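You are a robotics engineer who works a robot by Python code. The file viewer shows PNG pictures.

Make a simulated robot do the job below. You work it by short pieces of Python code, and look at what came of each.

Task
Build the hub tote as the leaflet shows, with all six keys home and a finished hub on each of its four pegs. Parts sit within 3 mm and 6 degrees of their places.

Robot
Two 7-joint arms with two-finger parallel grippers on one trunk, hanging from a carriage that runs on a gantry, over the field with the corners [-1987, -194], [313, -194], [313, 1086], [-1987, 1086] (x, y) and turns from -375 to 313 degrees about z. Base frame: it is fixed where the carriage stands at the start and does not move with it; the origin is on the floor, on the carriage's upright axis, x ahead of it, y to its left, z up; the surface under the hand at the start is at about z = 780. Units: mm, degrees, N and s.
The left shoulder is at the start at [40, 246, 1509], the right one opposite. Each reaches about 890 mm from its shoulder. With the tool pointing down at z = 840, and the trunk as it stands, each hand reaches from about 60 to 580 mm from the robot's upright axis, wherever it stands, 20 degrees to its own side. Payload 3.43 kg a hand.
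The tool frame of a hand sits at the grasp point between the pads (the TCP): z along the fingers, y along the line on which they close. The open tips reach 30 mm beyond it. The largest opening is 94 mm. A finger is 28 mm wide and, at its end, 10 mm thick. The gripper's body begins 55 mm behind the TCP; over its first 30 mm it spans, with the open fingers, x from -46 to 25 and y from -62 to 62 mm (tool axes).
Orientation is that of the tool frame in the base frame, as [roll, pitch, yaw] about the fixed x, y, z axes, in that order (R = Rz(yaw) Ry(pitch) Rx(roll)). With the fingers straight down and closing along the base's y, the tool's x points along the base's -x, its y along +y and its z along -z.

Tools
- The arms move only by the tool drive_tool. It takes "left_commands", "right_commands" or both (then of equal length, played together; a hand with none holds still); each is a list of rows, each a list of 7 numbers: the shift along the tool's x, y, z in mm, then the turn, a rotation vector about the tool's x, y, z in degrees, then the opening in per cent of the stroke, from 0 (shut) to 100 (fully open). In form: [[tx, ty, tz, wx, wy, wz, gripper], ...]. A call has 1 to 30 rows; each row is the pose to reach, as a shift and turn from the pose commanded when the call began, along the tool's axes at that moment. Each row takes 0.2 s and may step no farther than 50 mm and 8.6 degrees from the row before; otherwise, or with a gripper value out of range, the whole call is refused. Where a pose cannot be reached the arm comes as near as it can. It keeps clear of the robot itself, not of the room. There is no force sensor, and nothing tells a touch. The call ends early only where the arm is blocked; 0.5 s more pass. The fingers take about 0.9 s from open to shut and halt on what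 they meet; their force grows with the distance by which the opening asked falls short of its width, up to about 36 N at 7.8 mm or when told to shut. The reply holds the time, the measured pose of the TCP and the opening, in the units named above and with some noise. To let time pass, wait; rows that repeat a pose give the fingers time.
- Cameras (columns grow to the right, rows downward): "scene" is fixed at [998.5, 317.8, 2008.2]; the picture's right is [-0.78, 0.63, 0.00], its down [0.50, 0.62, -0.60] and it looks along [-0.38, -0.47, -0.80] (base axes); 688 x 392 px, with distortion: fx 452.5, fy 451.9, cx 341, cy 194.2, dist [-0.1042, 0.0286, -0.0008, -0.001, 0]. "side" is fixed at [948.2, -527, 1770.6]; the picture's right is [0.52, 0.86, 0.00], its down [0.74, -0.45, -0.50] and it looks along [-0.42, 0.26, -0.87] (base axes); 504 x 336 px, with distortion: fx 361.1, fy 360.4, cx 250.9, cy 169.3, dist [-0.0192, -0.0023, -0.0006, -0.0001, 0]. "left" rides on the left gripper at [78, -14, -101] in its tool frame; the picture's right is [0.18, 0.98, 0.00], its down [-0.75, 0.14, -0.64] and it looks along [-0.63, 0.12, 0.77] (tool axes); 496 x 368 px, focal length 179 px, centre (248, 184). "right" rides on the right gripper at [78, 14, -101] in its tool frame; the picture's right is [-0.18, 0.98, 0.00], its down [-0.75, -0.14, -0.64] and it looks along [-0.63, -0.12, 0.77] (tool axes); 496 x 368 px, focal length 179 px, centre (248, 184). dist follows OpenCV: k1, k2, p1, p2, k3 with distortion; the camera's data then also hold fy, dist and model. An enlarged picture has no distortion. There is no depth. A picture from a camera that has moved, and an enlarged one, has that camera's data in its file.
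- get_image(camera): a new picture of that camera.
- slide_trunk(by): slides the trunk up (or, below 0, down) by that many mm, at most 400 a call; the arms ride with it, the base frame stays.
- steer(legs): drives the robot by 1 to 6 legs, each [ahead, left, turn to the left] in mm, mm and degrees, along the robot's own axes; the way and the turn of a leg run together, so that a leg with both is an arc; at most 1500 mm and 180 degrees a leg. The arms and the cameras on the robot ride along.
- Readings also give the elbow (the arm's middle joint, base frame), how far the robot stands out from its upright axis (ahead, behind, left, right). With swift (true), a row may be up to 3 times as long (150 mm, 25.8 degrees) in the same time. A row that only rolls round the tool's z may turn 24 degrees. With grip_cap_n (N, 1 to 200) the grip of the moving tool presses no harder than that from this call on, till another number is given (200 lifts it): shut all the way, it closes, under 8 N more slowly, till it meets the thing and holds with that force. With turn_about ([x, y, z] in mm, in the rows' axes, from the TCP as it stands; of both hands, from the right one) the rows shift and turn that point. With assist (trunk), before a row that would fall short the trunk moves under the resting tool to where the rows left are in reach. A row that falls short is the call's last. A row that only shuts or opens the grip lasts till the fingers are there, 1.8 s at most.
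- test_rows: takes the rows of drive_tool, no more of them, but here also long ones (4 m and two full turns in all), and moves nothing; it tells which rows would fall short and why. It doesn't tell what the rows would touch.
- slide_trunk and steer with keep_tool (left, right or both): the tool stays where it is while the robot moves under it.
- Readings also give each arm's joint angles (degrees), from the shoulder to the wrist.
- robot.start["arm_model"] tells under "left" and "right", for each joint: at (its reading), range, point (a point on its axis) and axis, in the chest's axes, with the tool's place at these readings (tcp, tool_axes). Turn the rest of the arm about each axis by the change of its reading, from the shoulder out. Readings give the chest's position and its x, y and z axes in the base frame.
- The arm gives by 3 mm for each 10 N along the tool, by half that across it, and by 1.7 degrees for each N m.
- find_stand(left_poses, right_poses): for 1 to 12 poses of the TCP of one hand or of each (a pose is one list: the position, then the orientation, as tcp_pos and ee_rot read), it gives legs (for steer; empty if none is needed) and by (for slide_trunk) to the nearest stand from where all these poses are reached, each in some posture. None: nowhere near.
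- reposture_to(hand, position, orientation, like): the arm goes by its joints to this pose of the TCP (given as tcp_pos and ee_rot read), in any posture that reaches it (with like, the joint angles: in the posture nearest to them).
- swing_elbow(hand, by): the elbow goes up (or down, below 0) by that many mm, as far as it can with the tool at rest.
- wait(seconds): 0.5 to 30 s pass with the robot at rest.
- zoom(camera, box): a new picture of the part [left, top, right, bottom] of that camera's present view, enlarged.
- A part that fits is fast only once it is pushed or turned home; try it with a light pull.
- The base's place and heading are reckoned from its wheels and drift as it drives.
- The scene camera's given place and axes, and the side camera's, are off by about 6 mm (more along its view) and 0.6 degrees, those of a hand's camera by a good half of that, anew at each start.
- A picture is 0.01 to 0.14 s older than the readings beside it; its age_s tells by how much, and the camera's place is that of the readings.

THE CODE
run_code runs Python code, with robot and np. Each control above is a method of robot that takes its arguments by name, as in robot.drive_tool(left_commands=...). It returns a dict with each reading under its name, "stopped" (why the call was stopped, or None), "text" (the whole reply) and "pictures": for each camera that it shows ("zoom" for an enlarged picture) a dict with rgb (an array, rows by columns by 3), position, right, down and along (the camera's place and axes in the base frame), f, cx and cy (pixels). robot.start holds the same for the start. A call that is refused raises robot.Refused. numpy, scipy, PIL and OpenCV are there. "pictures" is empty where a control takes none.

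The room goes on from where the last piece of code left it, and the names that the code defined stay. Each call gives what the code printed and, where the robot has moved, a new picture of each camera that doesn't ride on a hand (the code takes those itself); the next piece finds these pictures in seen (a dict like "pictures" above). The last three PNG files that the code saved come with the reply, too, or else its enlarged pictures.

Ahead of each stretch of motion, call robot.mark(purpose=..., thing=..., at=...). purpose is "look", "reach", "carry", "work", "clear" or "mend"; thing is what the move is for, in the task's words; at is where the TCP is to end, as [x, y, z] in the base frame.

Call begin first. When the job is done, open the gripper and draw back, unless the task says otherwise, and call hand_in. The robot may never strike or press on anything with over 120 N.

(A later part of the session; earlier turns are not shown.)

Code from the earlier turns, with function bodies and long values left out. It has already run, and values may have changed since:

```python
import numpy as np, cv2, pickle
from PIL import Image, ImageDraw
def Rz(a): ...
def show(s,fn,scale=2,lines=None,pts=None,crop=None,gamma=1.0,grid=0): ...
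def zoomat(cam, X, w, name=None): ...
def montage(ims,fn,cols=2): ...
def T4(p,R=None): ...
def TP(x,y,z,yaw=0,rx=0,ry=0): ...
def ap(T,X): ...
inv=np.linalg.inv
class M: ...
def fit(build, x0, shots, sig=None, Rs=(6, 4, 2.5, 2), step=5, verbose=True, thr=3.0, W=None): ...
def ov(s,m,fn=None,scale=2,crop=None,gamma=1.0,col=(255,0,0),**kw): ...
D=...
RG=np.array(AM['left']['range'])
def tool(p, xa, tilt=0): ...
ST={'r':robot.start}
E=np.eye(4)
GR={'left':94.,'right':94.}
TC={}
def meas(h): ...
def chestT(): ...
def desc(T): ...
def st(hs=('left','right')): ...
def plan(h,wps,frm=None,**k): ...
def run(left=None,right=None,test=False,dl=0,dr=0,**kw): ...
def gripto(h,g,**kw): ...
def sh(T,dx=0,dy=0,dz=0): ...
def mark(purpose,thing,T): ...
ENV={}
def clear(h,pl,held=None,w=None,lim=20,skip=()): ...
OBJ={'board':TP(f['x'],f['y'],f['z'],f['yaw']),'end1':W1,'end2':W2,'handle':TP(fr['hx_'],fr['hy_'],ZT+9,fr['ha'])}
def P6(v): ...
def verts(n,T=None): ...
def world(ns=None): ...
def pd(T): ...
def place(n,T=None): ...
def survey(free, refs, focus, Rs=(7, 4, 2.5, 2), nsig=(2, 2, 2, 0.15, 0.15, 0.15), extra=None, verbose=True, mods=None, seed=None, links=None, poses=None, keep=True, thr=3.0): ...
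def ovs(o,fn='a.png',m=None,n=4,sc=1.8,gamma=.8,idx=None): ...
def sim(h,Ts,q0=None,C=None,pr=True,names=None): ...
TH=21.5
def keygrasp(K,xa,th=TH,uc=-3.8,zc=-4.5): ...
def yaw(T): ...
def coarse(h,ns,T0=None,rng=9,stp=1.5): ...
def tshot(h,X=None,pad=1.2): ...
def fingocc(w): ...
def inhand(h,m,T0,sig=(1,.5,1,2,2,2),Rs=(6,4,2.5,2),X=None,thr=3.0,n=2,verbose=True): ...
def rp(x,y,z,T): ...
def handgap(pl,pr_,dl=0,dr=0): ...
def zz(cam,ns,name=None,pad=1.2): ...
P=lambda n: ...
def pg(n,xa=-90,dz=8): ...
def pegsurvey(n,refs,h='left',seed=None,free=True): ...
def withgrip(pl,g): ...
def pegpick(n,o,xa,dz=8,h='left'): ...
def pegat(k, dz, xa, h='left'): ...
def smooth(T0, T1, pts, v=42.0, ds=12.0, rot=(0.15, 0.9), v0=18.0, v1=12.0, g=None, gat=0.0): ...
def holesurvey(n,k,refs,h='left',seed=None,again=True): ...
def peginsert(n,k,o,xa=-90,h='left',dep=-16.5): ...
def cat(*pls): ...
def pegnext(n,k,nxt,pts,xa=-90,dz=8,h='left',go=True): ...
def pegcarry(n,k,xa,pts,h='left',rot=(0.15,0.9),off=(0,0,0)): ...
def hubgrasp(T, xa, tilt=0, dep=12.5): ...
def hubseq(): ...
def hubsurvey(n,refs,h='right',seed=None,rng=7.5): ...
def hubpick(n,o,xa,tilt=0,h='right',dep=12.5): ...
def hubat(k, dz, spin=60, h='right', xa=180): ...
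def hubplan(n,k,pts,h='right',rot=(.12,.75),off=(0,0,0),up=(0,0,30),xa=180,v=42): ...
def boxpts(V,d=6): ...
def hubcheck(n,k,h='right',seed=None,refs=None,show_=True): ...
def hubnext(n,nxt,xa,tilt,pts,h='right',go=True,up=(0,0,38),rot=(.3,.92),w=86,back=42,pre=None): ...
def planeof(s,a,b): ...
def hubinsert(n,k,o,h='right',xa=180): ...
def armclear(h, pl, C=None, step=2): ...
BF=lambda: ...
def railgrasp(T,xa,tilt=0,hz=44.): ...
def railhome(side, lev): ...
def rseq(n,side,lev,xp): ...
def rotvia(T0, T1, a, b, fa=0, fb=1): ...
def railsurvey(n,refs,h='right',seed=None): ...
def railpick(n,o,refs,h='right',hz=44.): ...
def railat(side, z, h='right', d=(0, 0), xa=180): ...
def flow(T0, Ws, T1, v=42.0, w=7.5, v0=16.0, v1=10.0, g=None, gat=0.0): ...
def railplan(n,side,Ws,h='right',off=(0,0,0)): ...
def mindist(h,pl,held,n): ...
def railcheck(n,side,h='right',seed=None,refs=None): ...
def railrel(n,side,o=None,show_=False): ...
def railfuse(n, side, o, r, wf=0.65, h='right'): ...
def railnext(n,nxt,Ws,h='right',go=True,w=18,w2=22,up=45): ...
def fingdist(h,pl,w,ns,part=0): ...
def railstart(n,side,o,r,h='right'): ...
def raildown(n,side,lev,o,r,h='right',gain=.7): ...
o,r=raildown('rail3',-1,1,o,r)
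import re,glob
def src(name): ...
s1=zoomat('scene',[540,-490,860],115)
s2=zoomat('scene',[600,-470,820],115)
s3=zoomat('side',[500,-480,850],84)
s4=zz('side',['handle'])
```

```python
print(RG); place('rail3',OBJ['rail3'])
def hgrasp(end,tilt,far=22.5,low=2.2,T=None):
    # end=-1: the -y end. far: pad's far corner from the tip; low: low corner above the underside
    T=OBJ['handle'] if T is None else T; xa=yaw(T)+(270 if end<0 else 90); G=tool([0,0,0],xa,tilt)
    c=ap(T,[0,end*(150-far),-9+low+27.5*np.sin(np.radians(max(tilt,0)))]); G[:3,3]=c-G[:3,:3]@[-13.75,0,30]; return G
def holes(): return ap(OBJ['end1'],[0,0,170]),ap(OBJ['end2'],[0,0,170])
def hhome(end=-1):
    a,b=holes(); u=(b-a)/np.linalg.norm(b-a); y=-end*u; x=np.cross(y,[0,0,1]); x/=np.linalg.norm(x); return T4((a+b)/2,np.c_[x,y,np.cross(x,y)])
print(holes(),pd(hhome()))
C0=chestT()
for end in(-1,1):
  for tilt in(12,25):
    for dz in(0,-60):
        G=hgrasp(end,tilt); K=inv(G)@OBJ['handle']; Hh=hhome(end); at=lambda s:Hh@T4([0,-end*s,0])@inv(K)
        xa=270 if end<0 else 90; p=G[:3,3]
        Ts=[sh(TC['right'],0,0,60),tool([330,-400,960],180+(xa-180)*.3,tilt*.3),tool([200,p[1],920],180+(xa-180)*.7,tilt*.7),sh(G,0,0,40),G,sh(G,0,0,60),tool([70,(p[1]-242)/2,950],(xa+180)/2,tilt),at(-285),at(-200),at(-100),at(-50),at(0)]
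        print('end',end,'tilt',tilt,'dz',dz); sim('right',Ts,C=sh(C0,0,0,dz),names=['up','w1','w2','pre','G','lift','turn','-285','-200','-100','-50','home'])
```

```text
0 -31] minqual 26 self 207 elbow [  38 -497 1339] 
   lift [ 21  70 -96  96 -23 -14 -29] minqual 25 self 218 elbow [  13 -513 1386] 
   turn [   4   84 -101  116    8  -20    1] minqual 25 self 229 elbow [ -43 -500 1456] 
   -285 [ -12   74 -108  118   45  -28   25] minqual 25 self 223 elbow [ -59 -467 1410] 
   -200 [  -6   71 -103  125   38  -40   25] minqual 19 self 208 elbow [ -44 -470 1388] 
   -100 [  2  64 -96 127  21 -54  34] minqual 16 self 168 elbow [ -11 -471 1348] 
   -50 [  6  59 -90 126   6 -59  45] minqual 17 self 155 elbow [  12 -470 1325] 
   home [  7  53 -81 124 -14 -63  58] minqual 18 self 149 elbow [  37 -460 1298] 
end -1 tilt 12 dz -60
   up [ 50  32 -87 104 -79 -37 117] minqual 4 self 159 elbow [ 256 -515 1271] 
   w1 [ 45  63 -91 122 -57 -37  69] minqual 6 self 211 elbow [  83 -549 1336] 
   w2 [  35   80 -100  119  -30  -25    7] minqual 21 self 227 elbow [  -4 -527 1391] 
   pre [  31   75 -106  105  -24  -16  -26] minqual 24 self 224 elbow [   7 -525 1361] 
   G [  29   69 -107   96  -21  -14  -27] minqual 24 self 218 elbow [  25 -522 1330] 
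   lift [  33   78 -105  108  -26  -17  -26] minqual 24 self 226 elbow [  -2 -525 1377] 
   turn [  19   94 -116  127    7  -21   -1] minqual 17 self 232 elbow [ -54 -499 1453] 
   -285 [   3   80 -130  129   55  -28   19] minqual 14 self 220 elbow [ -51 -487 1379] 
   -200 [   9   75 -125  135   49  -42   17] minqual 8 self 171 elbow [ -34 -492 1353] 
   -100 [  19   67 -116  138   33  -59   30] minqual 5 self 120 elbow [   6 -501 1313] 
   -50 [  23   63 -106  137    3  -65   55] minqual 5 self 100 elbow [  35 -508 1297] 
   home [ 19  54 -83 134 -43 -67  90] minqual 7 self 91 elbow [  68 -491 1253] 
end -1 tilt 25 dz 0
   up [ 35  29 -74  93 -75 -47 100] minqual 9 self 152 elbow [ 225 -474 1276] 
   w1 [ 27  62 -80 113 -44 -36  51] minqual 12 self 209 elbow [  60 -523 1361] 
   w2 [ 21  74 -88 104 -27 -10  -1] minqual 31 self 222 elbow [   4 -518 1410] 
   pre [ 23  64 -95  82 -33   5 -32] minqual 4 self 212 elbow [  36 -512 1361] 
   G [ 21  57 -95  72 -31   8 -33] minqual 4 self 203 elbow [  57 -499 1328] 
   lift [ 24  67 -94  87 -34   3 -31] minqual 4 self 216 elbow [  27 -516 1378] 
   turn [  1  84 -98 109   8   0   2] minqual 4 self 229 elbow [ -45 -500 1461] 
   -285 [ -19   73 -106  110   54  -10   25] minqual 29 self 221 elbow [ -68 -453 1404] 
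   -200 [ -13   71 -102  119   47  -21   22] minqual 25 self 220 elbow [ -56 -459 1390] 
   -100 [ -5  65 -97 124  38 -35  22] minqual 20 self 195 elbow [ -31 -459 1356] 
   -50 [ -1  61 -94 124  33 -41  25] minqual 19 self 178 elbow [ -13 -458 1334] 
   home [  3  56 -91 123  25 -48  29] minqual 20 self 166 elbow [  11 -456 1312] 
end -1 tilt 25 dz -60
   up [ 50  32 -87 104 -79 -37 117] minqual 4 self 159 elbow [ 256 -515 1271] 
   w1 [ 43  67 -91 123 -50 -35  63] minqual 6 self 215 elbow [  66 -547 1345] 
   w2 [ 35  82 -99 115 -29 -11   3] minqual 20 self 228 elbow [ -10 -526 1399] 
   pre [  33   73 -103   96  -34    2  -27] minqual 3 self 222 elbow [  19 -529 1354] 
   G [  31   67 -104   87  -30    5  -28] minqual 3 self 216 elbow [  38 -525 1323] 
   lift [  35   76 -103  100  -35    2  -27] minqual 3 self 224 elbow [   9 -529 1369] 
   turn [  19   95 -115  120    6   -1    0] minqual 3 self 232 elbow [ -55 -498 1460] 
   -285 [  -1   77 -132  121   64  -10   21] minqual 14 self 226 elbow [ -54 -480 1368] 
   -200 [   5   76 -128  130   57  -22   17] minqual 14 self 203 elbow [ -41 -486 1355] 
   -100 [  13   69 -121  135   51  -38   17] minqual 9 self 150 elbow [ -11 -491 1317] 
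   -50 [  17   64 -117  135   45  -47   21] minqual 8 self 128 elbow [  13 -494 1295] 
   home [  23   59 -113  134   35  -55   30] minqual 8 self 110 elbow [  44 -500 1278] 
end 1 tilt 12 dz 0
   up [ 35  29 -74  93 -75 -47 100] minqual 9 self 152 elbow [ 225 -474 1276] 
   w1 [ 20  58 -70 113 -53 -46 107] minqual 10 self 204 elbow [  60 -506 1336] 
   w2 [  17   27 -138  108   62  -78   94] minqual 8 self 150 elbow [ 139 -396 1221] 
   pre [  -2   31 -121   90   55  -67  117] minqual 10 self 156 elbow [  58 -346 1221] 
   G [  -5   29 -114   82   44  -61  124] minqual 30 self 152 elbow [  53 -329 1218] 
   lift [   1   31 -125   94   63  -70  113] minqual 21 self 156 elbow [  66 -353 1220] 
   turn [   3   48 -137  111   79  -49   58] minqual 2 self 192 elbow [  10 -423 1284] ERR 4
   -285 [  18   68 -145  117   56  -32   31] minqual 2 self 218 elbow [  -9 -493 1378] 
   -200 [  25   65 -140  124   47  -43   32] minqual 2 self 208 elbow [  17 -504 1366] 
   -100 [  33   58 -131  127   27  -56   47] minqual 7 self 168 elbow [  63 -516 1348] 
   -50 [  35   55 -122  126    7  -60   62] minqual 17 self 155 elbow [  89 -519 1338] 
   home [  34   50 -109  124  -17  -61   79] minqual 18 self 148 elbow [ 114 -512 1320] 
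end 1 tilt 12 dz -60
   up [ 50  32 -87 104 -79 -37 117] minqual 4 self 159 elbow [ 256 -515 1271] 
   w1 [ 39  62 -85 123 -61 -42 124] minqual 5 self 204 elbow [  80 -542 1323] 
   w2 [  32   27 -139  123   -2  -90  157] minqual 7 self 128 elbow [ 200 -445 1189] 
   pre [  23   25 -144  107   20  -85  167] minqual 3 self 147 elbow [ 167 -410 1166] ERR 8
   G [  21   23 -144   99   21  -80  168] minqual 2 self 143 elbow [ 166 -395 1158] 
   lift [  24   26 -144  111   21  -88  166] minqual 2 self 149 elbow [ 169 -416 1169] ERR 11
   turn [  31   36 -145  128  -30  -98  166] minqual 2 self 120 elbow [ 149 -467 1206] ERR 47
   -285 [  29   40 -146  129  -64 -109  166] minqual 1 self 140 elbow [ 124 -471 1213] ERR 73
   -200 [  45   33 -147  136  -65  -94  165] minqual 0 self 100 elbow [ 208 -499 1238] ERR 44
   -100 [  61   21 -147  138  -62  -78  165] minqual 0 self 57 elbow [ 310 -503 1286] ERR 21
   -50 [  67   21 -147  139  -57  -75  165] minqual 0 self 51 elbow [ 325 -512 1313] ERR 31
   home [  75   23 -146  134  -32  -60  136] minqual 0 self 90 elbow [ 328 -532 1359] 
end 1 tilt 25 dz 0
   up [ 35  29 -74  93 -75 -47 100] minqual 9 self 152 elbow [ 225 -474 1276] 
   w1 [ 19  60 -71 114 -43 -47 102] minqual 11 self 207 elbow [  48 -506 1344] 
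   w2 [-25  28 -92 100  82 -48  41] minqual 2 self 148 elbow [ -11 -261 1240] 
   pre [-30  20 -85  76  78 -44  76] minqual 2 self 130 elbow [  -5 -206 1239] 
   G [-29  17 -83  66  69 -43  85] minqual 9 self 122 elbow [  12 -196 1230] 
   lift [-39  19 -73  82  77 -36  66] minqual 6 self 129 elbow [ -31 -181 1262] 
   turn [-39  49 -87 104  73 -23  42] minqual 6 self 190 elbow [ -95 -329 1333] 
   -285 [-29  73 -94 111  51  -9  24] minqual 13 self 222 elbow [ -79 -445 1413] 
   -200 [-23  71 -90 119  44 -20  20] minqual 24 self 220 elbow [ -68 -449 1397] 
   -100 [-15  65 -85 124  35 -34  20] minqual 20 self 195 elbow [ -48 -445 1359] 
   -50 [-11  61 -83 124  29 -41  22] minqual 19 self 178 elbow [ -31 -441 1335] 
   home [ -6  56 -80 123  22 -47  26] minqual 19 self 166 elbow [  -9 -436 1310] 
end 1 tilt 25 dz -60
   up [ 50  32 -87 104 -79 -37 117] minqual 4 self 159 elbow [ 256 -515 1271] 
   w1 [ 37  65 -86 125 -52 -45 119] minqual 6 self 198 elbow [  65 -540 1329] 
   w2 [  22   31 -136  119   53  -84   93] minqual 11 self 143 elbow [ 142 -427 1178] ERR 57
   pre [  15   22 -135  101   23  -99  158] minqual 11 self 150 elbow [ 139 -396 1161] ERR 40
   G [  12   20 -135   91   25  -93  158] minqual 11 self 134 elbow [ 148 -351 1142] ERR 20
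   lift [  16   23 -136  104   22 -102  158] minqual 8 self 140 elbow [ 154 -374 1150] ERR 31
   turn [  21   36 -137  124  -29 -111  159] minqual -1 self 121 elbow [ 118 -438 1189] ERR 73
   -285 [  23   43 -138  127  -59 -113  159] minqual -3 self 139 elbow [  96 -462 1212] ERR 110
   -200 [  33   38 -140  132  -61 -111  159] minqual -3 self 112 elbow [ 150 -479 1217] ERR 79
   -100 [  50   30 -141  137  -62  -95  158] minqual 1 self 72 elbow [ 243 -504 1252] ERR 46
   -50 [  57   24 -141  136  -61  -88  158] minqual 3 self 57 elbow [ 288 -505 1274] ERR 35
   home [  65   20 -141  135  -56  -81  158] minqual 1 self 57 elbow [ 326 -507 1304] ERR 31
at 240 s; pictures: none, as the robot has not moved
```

```python
print(RG.T, TH); print(P('key2'),yaw(OBJ['key2']),P('key3'),yaw(OBJ['key3']))
def keygrasp2(K,xa,th,uc=-3.6,zc=-3.5):
    # th<0: mirrored, the camera-side edge of the pad is flush with the key
    T=tool([0,0,0],xa,th); u=Rz(xa)[:,0]; s=1 if th>=0 else -1; c=K[:3,3]+s*u*uc+[0,0,zc]
    T[:3,3]=c-T[:3,:3]@[-13.75*s,0,30]; return T
Hh=hhome(-1); Kp=TP(*ap(Hh,[0,129.5,9+15.2])); Km=TP(*ap(Hh,[0,-129.5,9+15.2])); print(Kp[:3,3],Km[:3,3])
for dz in(0,-25,-50):
    C=sh(C0,0,0,dz); G3=keygrasp2(OBJ['key3'],0,10); Gp=keygrasp2(Kp,0,10)
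    for mode in('mirror','turn+','turn-'):
        if dz!=-25 and mode!='mirror': continue
        if mode=='mirror':
            G2=keygrasp2(OBJ['key2'],0,-10); Gm=keygrasp2(Km,0,-10); mid=[tool([680,-260,1030],0,-10),tool([480,-250,1060],0,-10)]
        else:
            s=1 if mode=='turn+' else -1
            G2=keygrasp2(OBJ['key2'],0,10); Gm=keygrasp2(Km,180,10); mid=[tool([680,-260,1030],50*s,10),tool([480,-250,1060],130*s,10)]
        Ts=[sh(G3,0,0,40),G3,sh(G3,0,0,60),sh(Gp,30,0,40),Gp,sh(Gp,20,0,40),sh(G2,0,0,40),G2,sh(G2,0,0,60)]+mid+[sh(Gm,0,0,45),Gm]
        print('dz',dz,mode); sim('left',Ts,C=C,names=['pre3','G3','lift','hov+','home+','off','pre2','G2','lift','m1','m2','hov-','home-'])
```

```text
[[ -66.  -23. -147.    2.  -84. -115. -172.]
 [ 170.  147.  147.  144.   84.  115.  172.]] 21.5
[ 789.31 -289.65  818.64] -0.17120791059907914 [ 789.46 -243.63  818.64] -0.09329433640050379
[ 606.3  -246.06  971.3 ] [ 347.31 -244.16  970.98]
dz 0 mirror
   pre3 [  56   -2 -128   15  -47   30  -13] minqual -10 self 97 elbow [ 687  -68 1323] ERR 16
   G3 [  53   -3 -143   15  -32   35    2] minqual -6 self 89 elbow [ 664  -65 1302] ERR 13
   lift [  60    5 -118   29  -52   18  -16] minqual -3 self 109 elbow [ 716  -58 1345] 
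   hov+ [  69   21 -102   88  -66   -9   15] minqual 17 self 145 elbow [ 786    4 1401] 
   home+ [  65   18 -104   85  -63  -12   15] minqual 18 self 137 elbow [ 769   -7 1376] 
   off [  69   21 -102   89  -67  -10   17] minqual 17 self 144 elbow [ 784    2 1399] 
   pre2 [  58   -1 -116   34  -48  -10   -7] minqual 16 self 95 elbow [ 684  -78 1331] 
   G2 [  52  -10 -126   15  -43    2   -7] minqual -13 self 93 elbow [ 678  -72 1319] ERR 28
   lift [  62    2 -118   43  -50  -10   -2] minqual 5 self 103 elbow [ 706  -73 1350] 
   m1 [  73   14 -110   88  -69  -25   25] minqual 14 self 132 elbow [ 769  -40 1416] 
   m2 [  72   -9 -113   98  -82  -26   61] minqual 2 self 87 elbow [ 678 -134 1410] 
   hov- [  58  -21 -113   90  -82  -33   66] minqual 1 self 53 elbow [ 594 -149 1353] ERR 26
   home- [  49  -21 -113   79  -82  -42   58] minqual -2 self 44 elbow [ 568 -129 1313] ERR 15
dz -25 mirror
   pre3 [  59    6 -108   27  -57   12  -23] minqual 8 self 109 elbow [ 714  -55 1316] 
   G3 [  57   -2 -141   20  -35   35    2] minqual -12 self 86 elbow [ 661  -78 1286] ERR 10
   lift [  69   10 -128   45  -45   21   -2] minqual 13 self 123 elbow [ 749  -48 1358] 
   hov+ [  82   19 -117   94  -57   -1   24] minqual 20 self 145 elbow [ 795  -18 1438] 
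   home+ [  77   16 -118   91  -54   -4   25] minqual 27 self 137 elbow [ 780  -32 1409] 
   off [  81   19 -116   95  -57   -2   26] minqual 26 self 144 elbow [ 794  -21 1437] 
   pre2 [  66    0 -130   47  -46   -4    8] minqual 16 self 103 elbow [ 708  -86 1344] 
   G2 [  58   -6 -133   29  -43    3    4] minqual 10 self 84 elbow [ 662  -94 1304] 
   lift [  69    3 -128   52  -48   -6    9] minqual 16 self 109 elbow [ 723  -81 1359] 
   m1 [  83   11 -120   93  -65  -17   33] minqual 19 self 130 elbow [ 772  -60 1441] 
   m2 [  78  -10 -114  102  -80  -20   65] minqual 3 self 87 elbow [ 680 -146 1420] 
   hov- [  62  -19 -111   96  -82  -31   68] minqual 1 self 59 elbow [ 611 -151 1343] ERR 35
   home- [  53  -19 -112   86  -82  -38   61] minqual 0 self 51 elbow [ 587 -134 1303] ERR 25
dz -25 turn+
   pre3 [  59    6 -108   27  -57   12  -23] minqual 8 self 109 elbow [ 714  -55 1316] 
   G3 [  57   -2 -141   20  -35   35    2] minqual -12 self 86 elbow [ 661  -78 1286] ERR 10
   lift [  69   10 -128   45  -45   21   -2] minqual 13 self 123 elbow [ 749  -48 1358] 
   hov+ [  82   19 -117   94  -57   -1   24] minqual 20 self 145 elbow [ 795  -18 1438] 
   home+ [  77   16 -118   91  -54   -4   25] minqual 27 self 137 elbow [ 780  -32 1409] 
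   off [  81   19 -116   95  -57   -2   26] minqual 26 self 144 elbow [ 794  -21 1437] 
   pre2 [  63   -5 -144   22  -36   38    7] minqual -4 self 106 elbow [ 716  -81 1347] ERR 19
   G2 [  59   -4 -144   22  -31   33    9] minqual 2 self 92 elbow [ 678  -81 1304] ERR 22
   lift [  60   -8 -136   11  -49   38   -8] minqual -7 self 82 elbow [ 660 -104 1313] 
   m1 [ 48  25 -67  89 -81 -32  51] minqual -7 self 146 elbow [ 755   57 1293] 
   m2 [ 52  11 -90 107 -82 -46 165] minqual 2 self 117 elbow [ 720  -21 1293] ERR 37
   hov- [  0   6 -56 111 -81 -81 167] minqual 2 self 89 elbow [ 515  128 1160] ERR 110
   home- [  2   4 -58 103 -79 -81 167] minqual 3 self 96 elbow [ 516  111 1161] ERR 96
dz -25 turn-
   pre3 [  59    6 -108   27  -57   12  -23] minqual 8 self 109 elbow [ 714  -55 1316] 
   G3 [  57   -2 -141   20  -35   35    2] minqual -12 self 86 elbow [ 661  -78 1286] ERR 10
   lift [  69   10 -128   45  -45   21   -2] minqual 13 self 123 elbow [ 749  -48 1358] 
   hov+ [  82   19 -117   94  -57   -1   24] minqual 20 self 145 elbow [ 795  -18 1438] 
   home+ [  77   16 -118   91  -54   -4   25] minqual 27 self 137 elbow [ 780  -32 1409] 
   off [  81   19 -116   95  -57   -2   26] minqual 26 self 144 elbow [ 794  -21 1437] 
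   pre2 [  63   -5 -144   22  -36   38    7] minqual -4 self 106 elbow [ 716  -81 1347] ERR 19
   G2 [  59   -4 -144   22  -31   33    9] minqual 2 self 92 elbow [ 678  -81 1304] ERR 22
   lift [  60   -8 -136   11  -49   38   -8] minqual -7 self 82 elbow [ 660 -104 1313] 
   m1 [ 62 -11 -71   5 -83 -20 -86] minqual -13 self 79 elbow [ 659 -134 1357] ERR 84
   m2 [  51  -21  -70   22  -90  -38 -134] minqual -13 self 49 elbow [ 585 -144 1315] ERR 148
   hov- [ -12  -24  -51   79  -93 -129 -170] minqual -25 self 0 elbow [ 359   32 1202] ERR 40
   home- [  -4  -19  -54   76  -93 -116 -170] minqual -24 self 15 elbow [ 402   29 1187] ERR 13
dz -50 mirror
   pre3 [  62   12 -105   39  -59    7  -19] minqual 21 self 123 elbow [ 743  -34 1308] 
   G3 [  57   -1 -118   14  -54   22  -22] minqual -3 self 93 elbow [ 681  -77 1277] 
   lift [ 55  15 -76  40 -70 -15 -32] minqual 0 self 127 elbow [ 741  -10 1286] 
   hov+ [ 63  24 -85  93 -82 -16  16] minqual 2 self 148 elbow [ 783   23 1329] 
   home+ [ 59  21 -87  90 -78 -19  15] minqual 3 self 141 elbow [ 768   16 1306] 
   off [ 62  23 -85  94 -82 -16  18] minqual 2 self 146 elbow [ 781   20 1327] 
   pre2 [ 58   9 -99  50 -57 -25 -11] minqual 3 self 115 elbow [ 726  -43 1293] 
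   G2 [  55    3 -101   37  -51  -21  -17] minqual 19 self 101 elbow [ 695  -60 1274] 
   lift [ 60  11 -98  55 -60 -26  -8] minqual 23 self 120 elbow [ 737  -36 1302] 
   m1 [  72   17 -100   93  -81  -27   28] minqual 3 self 137 elbow [ 778  -26 1367] 
   m2 [  81  -10 -112  105  -82  -18   68] minqual 2 self 88 elbow [ 683 -148 1412] 
   hov- [  67  -20 -110  100  -82  -26   72] minqual 1 self 62 elbow [ 617 -162 1344] ERR 37
   home- [  59  -20 -112   91  -82  -33   66] minqual 1 self 54 elbow [ 597 -148 1304] ERR 28
at 240 s; pictures: none, as the robot has not moved
```

```python
TC['right']=o['right']; T0=TC['right']; print(desc(T0),desc(TC['left']),desc(meas('left')))
HT=6.; G=hgrasp(-1,HT,far=23,low=2.0); Gp=sh(G,0,0,36); print(desc(G))
g0=GR['right']; GR['right']=18
plr=plan('right',flow(T0,[(*(T0[:3,3]+[0,0,44]),179.7),(455,-358,958,181,0),(350,-385,955,205,1),(235,-402,915,238,3),(155,-405,872,263,5)],Gp,v=45,v0=20,v1=14,g=36,gat=.4),sm=1.2)
clear('right',plr,lim=28); armclear('right',plr); clear('right',plan('right',[G],frm=Gp),w=36,lim=25); GR['right']=g0
KT=16.; G3=keygrasp(OBJ['key3'],0,KT,-3.6,-3.5); HL=sh(G3,0,0,185); print(desc(HL))
pll=plan('left',flow(TC['left'],[(778,-190,1012,-40,9)],HL,v=30,v0=14,v1=10),sm=1.2); clear('left',pll,lim=40); armclear('left',pll)
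print(min(handgap(pll,plr)))
run(left=pll,right=plr,test=True)
sim('left',[t for t,g in pll[1][3::3]]+[HL])
K=inv(G)@OBJ['handle']; Hh=hhome(-1); at=lambda s:Hh@T4([0,s,0])@inv(K)
sim('right',[t for t,g in plr[1][2::3]]+[G,sh(G,0,0,60),tool([70,-320,950],225,HT),at(-285),at(-200),at(-100),at(-50),at(0)])
print(desc(at(-285)),desc(at(0))); clear('right',(at(0),[(at(0),18)]),lim=40)
```

```text
p=[ 477.72 -341.52  896.9 ] xa=179.78 tilt=-0.12 side=-0.20 p=[ 745. -135.  985.] xa=-80.00 tilt=-0.00 side=-0.00 p=[ 744.57 -133.82  989.4 ] xa=-79.70 tilt=-0.10 side=0.10
p=[ 136.43 -407.09  809.87] xa=-89.62 tilt=6.00 side=0.00
right 17 rows; near: {'finger-rail0': (25.3, 0), 'finger-hub1': (9.1, 2), 'finger-hub2': (9.1, 0), 'finger-rail3': (4.8, 0), 'finger-end1': (25.7, 7), 'finger-handle': (20.1, 16)}
forearm surface to {'sill': (69, 16), 'end1': (57, 0), 'end2': (56, 0)} end q [ 18.  66. -97.  94. -17. -21. -31.]
right 3 rows; near: {'finger-handle': (9.0, 2), 'finger-table': (1.1, 2)}
p=[ 807.34 -243.63 1025.19] xa=0.00 tilt=16.00 side=-0.00
left 13 rows; near: {}
forearm surface to {} end q [  75.   20. -112.   58.  -62.   17.   -9.]
232
test 17 rows: every row is in reach
   0 [  76   29 -118   85  -59   -6  -50] minqual 24 self 161 elbow [ 811   41 1435] 
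   1 [  75   25 -112   74  -64    2  -36] minqual 19 self 154 elbow [ 802   20 1428] 
   2 [  73   22 -107   63  -67    8  -23] minqual 16 self 148 elbow [ 793    4 1419] 
   3 [  71   20 -103   56  -68   12  -13] minqual 16 self 144 elbow [ 786   -5 1412] 
   4 [  71   20 -103   56  -68   12  -13] minqual 16 self 144 elbow [ 786   -5 1412] 
   0 [ 34  34 -74  96 -72 -45  96] minqual 12 self 162 elbow [ 200 -487 1284] 
   1 [ 31  51 -79 108 -60 -43  70] minqual 13 self 193 elbow [ 116 -516 1324] 
   2 [ 28  62 -86 111 -42 -39  36] minqual 27 self 210 elbow [  57 -522 1362] 
   3 [ 24  68 -93 107 -27 -32   3] minqual 33 self 217 elbow [  26 -518 1382] 
   4 [ 22  68 -99  99 -17 -24 -23] minqual 38 self 217 elbow [  18 -512 1378] 
   5 [  20   60 -101   85  -14  -18  -30] minqual 38 self 207 elbow [  39 -498 1339] 
   6 [  22   69 -101   99  -17  -22  -29] minqual 36 self 218 elbow [  14 -513 1386] 
   7 [   7   82 -105  118   10  -30    1] minqual 25 self 228 elbow [ -39 -500 1446] 
   8 [  -7   74 -110  121   40  -37   27] minqual 23 self 223 elbow [ -51 -473 1407] 
   9 [   0   70 -105  126   30  -49   30] minqual 17 self 196 elbow [ -33 -477 1382] 
   10 [  7  62 -94 127   2 -61  50] minqual 16 self 160 elbow [   5 -479 1341] 
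   11 [  8  56 -82 125 -23 -64  67] minqual 16 self 149 elbow [  29 -468 1311] 
   12 [  6  46 -70 121 -46 -66  81] minqual 19 self 149 elbow [  58 -444 1273] 
p=[  48.01 -241.96  970.69] xa=179.58 tilt=6.07 side=0.00 p=[ 333.   -244.05  971.04] xa=179.58 tilt=6.07 side=0.00
right 1 rows; near: {'finger-end1': (3.2, 0), 'body-end1': (36.0, 0)}
at 240 s; pictures: scene, side
```

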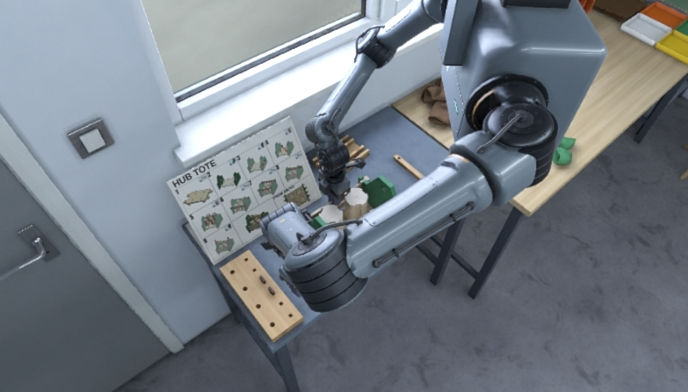

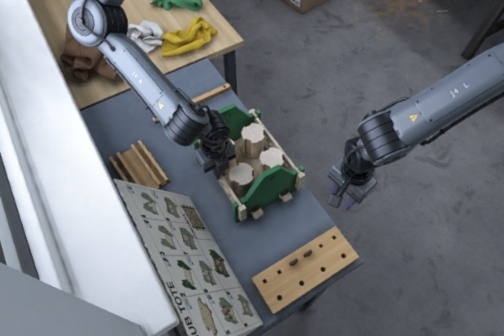

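```python
mark('clear','rail',T0); gripto('right',18)
mark('reach','handle',Gp); run(left=pll,right=plr); st()
HREF=['end1','key0','key1','rail0','rail3','rail1','rail2']
sd=coarse('right',HREF+['handle'],rng=7.5)
o=survey({'handle':(1,1,0,0,0,.4)},HREF,{'right':[None,ap(OBJ['handle'],[[x,y,z] for x in(-25,25) for y in(-160,-70) for z in(-9,9)])],'side':[verts('handle')],'scene':[verts('handle')]},nsig=(1.5,1.5,1.5,.2,.2,.3),Rs=(4,3,2.5,2),seed={'right':sd},verbose=False)
ovs(o)
```

```text
left p=[ 805.86 -240.73 1028.2 ] xa=0.30 tilt=15.80 side=0.37 w 36.2 q [70.7, 21.7, -101.5, 57.7, -67.9, 10.1, -12.9]
right p=[ 133.14 -404.87  848.6 ] xa=-89.67 tilt=6.30 side=0.30 w 35.5 q [20.4, 66.3, -100.2, 94.0, -15.9, -20.7, -29.8]
t 245.3 chest [303.4, -35.5, 1526.1] base [304.0, -34.8, -40.4]
right coarse (np.float64(12.93209662733326), array([-3. ,  1.5, -1.5]))
handle [ 135.38 -263.26  785.6 ] yaw=0.40 up=[0. 0.]
right seen p=[ 133.56 -404.86  845.54] xa=-89.71 tilt=6.16 side=0.32 minus commanded [-2.87  2.22 -0.33] [ 0.15  0.32 -0.09]
at 245 s; pictures: scene, side, a.png
```

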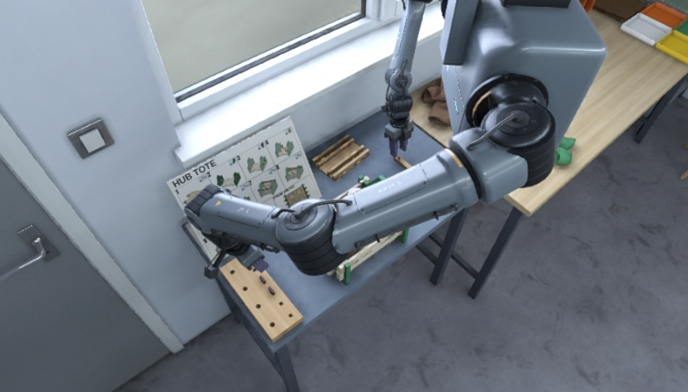

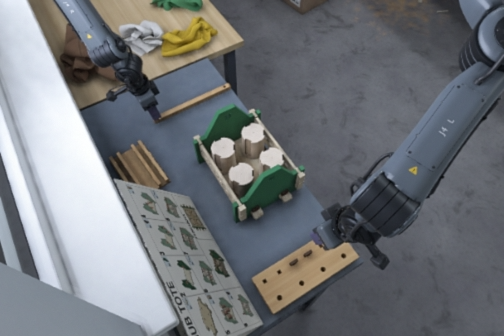

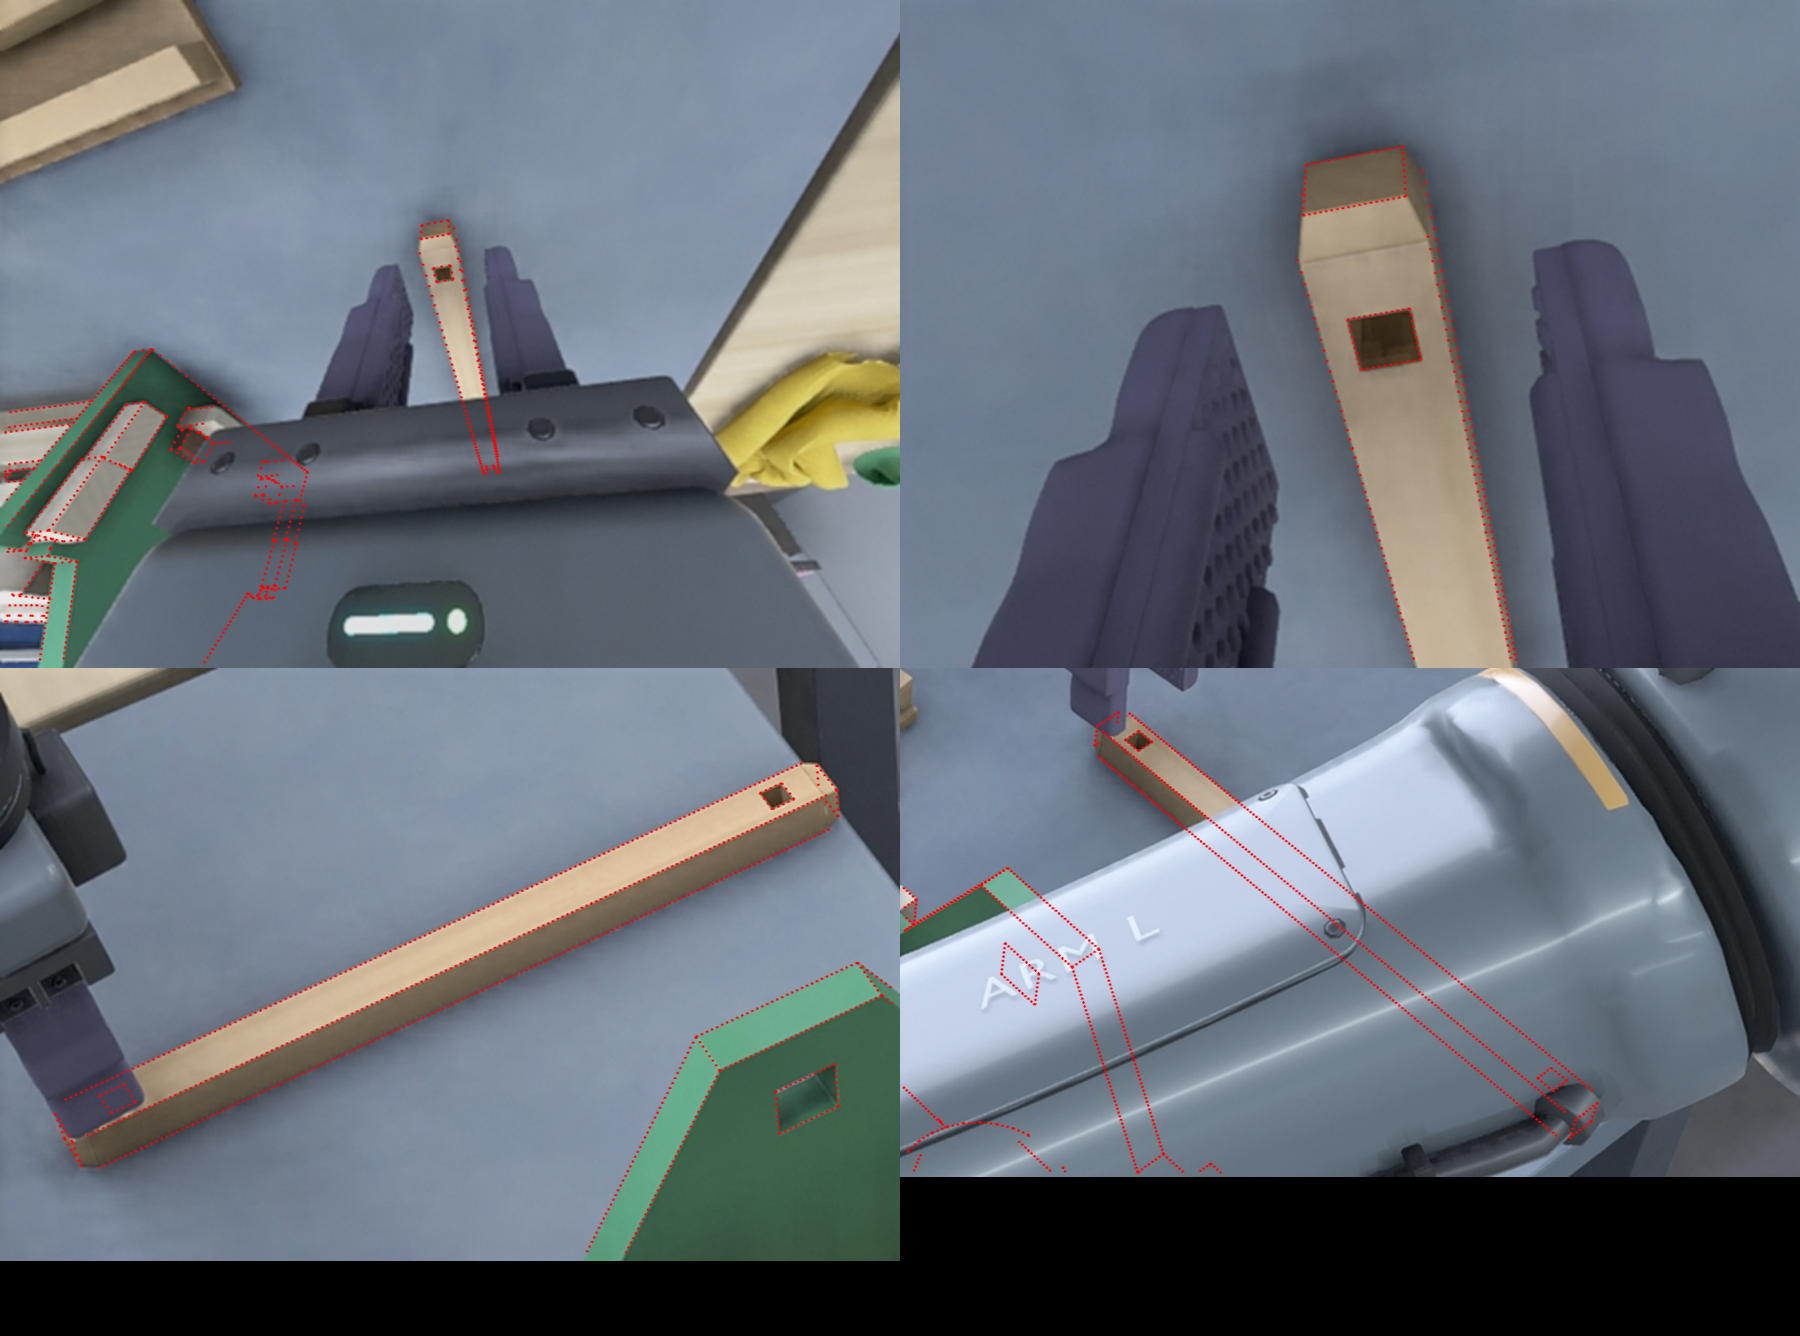

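```python
D.update(hc=8.,hci=2.)
def handle(p={}):  # origin: centre, along y
    d={**D,**p}; m=M(); s=d['hs']; L=d['hL']-d['hc']; e=s-d['hci']; Q=((1,1),(1,-1),(-1,-1),(-1,1))
    m.S.append(np.array([[i*s,k*L,j*s] for i,j in Q for k in(1,-1)]+[[i*e,k*d['hL'],j*e] for i,j in Q for k in(1,-1)],float))
    for i,j in Q: m.loop([[i*e,-d['hL'],j*e],[i*s,-L,j*s],[i*s,L,j*s],[i*e,d['hL'],j*e]],False)
    w=d['hkw']
    for k in(1,-1):
        y=k*d['hk']; m.loop([[-w,y-w,s],[w,y-w,s],[w,y+w,s],[-w,y+w,s]])
        m.loop([[i*e,k*d['hL'],j*e] for i,j in Q]); m.loop([[i*s,k*L,j*s] for i,j in Q])
    return m
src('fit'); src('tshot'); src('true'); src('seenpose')
Hx=inv(o['right'])@OBJ['handle']
ss=[tshot('right',ap(Hx,[[x,y,z] for x in(-12,12) for y in(-153,-115) for z in(-9,9)])) for i in range(3)]+[tshot('right',ap(Hx,[[x,y,z] for x in(-12,12) for y in(-153,-20) for z in(-9,9)]))]
oc=fingocc(ST['r']['right_grip_width']); ks=['x','y','z','a','b','c']
f=lambda p:Hx@P6([p[k] for k in ks])
p=fit(lambda p:handle(p).tf(f(p))+oc,{**{k:0 for k in ks},'hc':8,'hci':2,'hk':129.5,'hkw':4.5},ss,sig={'x':1,'y':1,'z':.7,'a':.1,'b':.1,'c':.2,'hc':2,'hci':1,'hk':1,'hkw':.5},Rs=(8,5,3,2),thr=2.0)
montage([ov(s,handle(p).tf(f(p))+oc,None,1.8,gamma=.8) for s in ss[2:]],'a.png')
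```

```text
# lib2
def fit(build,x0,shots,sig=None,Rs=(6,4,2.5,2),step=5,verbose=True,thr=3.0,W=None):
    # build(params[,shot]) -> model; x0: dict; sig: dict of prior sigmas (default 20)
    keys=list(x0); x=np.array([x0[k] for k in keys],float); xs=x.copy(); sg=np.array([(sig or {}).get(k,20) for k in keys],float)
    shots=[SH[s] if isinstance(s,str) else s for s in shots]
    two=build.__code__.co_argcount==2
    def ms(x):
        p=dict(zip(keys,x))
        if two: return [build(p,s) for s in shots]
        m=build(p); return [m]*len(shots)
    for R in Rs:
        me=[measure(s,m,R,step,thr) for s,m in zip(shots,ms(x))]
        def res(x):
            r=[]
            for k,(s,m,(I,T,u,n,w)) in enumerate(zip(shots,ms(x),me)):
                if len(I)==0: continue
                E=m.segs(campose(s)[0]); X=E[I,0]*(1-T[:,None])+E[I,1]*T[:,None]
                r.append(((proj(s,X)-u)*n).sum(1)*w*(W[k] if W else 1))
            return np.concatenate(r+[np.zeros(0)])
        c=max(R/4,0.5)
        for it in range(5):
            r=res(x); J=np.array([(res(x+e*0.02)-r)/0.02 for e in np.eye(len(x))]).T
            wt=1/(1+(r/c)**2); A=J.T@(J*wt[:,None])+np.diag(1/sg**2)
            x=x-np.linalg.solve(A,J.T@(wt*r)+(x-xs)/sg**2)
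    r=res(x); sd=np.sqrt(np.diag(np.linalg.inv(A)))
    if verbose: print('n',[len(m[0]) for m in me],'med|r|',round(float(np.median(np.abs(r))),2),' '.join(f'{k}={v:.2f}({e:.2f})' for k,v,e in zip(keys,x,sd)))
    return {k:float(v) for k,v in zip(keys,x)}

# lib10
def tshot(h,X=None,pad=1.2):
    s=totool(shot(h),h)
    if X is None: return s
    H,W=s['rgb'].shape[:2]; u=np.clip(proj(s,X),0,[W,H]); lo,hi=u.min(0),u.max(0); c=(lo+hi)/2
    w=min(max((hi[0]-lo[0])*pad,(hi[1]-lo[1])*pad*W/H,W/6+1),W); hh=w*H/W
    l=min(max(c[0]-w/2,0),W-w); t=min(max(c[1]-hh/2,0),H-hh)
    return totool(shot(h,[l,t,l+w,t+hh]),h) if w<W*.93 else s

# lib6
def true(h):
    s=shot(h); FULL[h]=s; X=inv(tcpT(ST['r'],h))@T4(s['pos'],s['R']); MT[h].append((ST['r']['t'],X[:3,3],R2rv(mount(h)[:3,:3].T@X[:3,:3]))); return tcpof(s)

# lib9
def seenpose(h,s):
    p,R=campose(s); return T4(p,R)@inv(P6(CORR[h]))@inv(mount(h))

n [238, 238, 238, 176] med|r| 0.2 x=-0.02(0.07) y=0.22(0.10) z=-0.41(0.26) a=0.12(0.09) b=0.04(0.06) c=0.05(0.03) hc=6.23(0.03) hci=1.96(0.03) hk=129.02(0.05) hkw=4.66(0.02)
at 245 s; pictures: a.png
```

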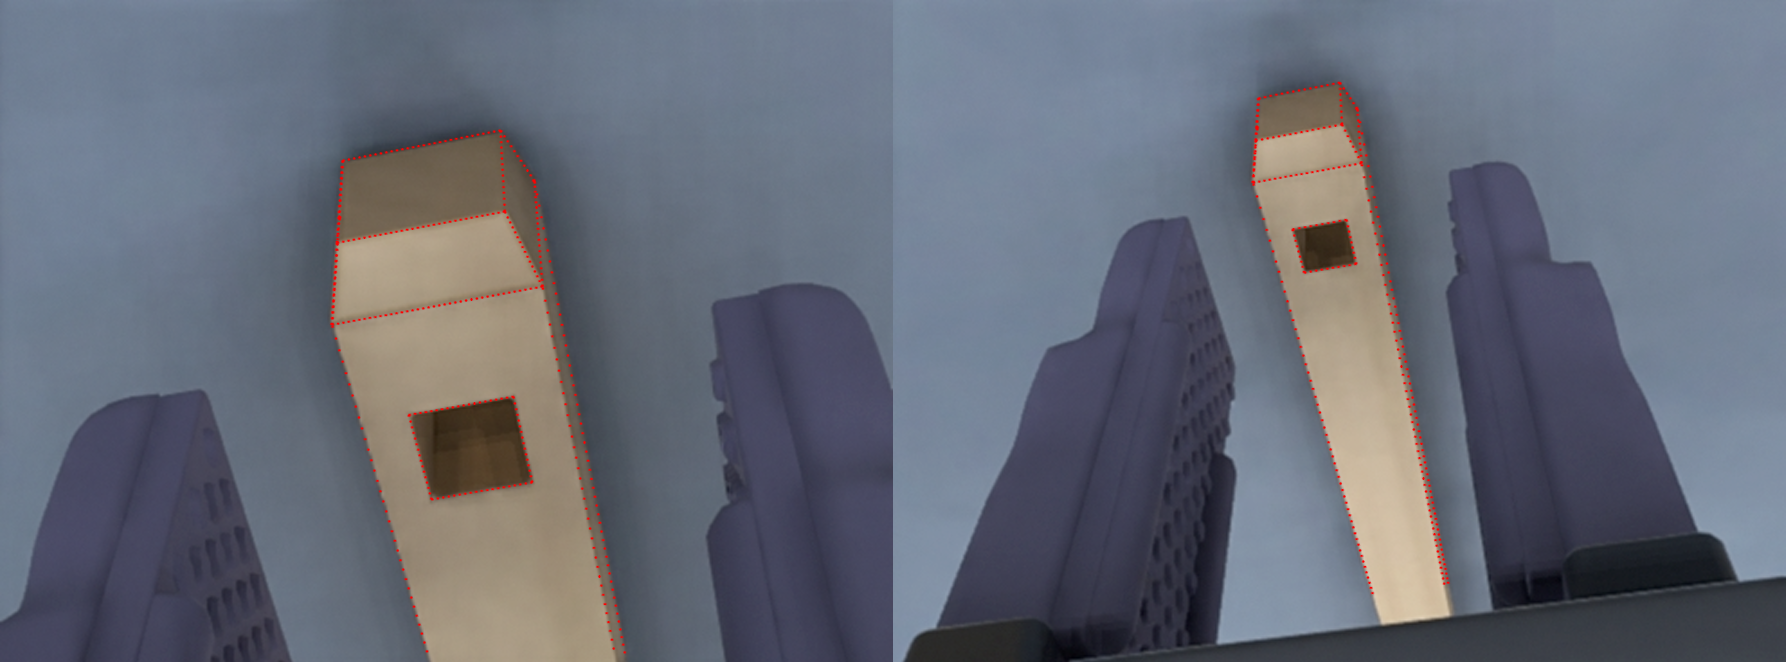

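```python
D.update(hc=6.1,hci=2.,hk=129.05,hkw=4.7); place('handle')
TC['right']=o['right']; G=hgrasp(-1,HT,far=22.8,low=2.3)
pl=withgrip(plan('right',[(sh(G,0,0,17),{'v':13}),(G,{'v':9})],sm=1.5),0); clear('right',(pl[0],pl[1][:-1]),lim=14)
mark('reach','handle',G); run(right=pl); st(['right'])
o=survey({'handle':(1,1,.3,.2,.2,.5)},HREF,{'right':[None,ap(OBJ['handle'],[[x,y,z] for x in(-20,20) for y in(-160,-70) for z in(-9,9)])],'side':[verts('handle')],'scene':[verts('handle')]},nsig=(1.5,1.5,1.5,.2,.2,.3),Rs=(4,3,2.5,2),seed={'right':G},verbose=False)
ovs(o); K0=inv(o['right'])@OBJ['handle']
def hrep(K,t=''): print(t,'near tip in hand',ap(K,[0,-150,0]),'axis deg (pitch,yaw)',np.degrees(np.arcsin(K[2,1])).round(2),np.degrees(np.arcsin(K[1,1])).round(2),'roll',np.degrees(K[1,2]).round(2),'far tip',ap(K,[0,150,0]))
hrep(inv(G)@OBJ['handle'],'planned'); hrep(K0,'world fit')
def hinhand(K,n=3):
    Kn=K@T4([0,-140,0]); m=handle().tf(T4([0,140,0]))
    T,im=inhand('right',m,Kn,sig=(.5,1,.5,1,.5,.5),X=ap(K,[[x,y,z] for x in(-12,12) for y in(-153,-70) for z in(-9,9)]),n=n,thr=2.)
    return T@T4([0,140,0]),im
HinH,im=hinhand(K0); hrep(HinH,'hand camera'); Image.fromarray(im).save('b.png'); TC['right']=o['right']
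```

```text
right 5 rows; near: {'finger-handle': (8.3, 1), 'finger-table': (1.4, 4)}
right p=[ 137.44 -407.48  814.  ] xa=-89.63 tilt=6.00 side=-0.20 w 17.4 q [18.8, 60.7, -100.0, 85.5, -14.0, -18.0, -30.4]
t 247.2 chest [303.4, -35.5, 1526.1] base [304.0, -34.8, -40.4]
handle [ 135.62 -263.15  785.49] yaw=0.50 up=[-0.04 -0.04]
right seen p=[ 136.76 -407.2   810.26] xa=-89.64 tilt=6.03 side=0.10 minus commanded [0.38 0.06 0.09] [ 0.03  0.11 -0.04]
planned near tip in hand [ 8.43 -0.5  24.02] axis deg (pitch,yaw) 5.96 0.1 roll 0.04 far tip [-289.94    0.01   55.2 ]
world fit near tip in hand [ 8.52 -0.17 24.1 ] axis deg (pitch,yaw) 6.0 0.14 roll 0.15 far tip [-289.84    0.57   55.44]
n [105, 105, 105] med|r| 0.21 x=0.09(0.05) y=0.15(0.16) z=-0.13(0.19) a=0.67(0.20) b=-0.24(0.25) c=0.24(0.08)
hand camera near tip in hand [ 8.39 -0.3  24.36] axis deg (pitch,yaw) 5.33 0.39 roll 0.39 far tip [-290.31    1.72   52.21]
at 247 s; pictures: scene, side, a.png, b.png
```

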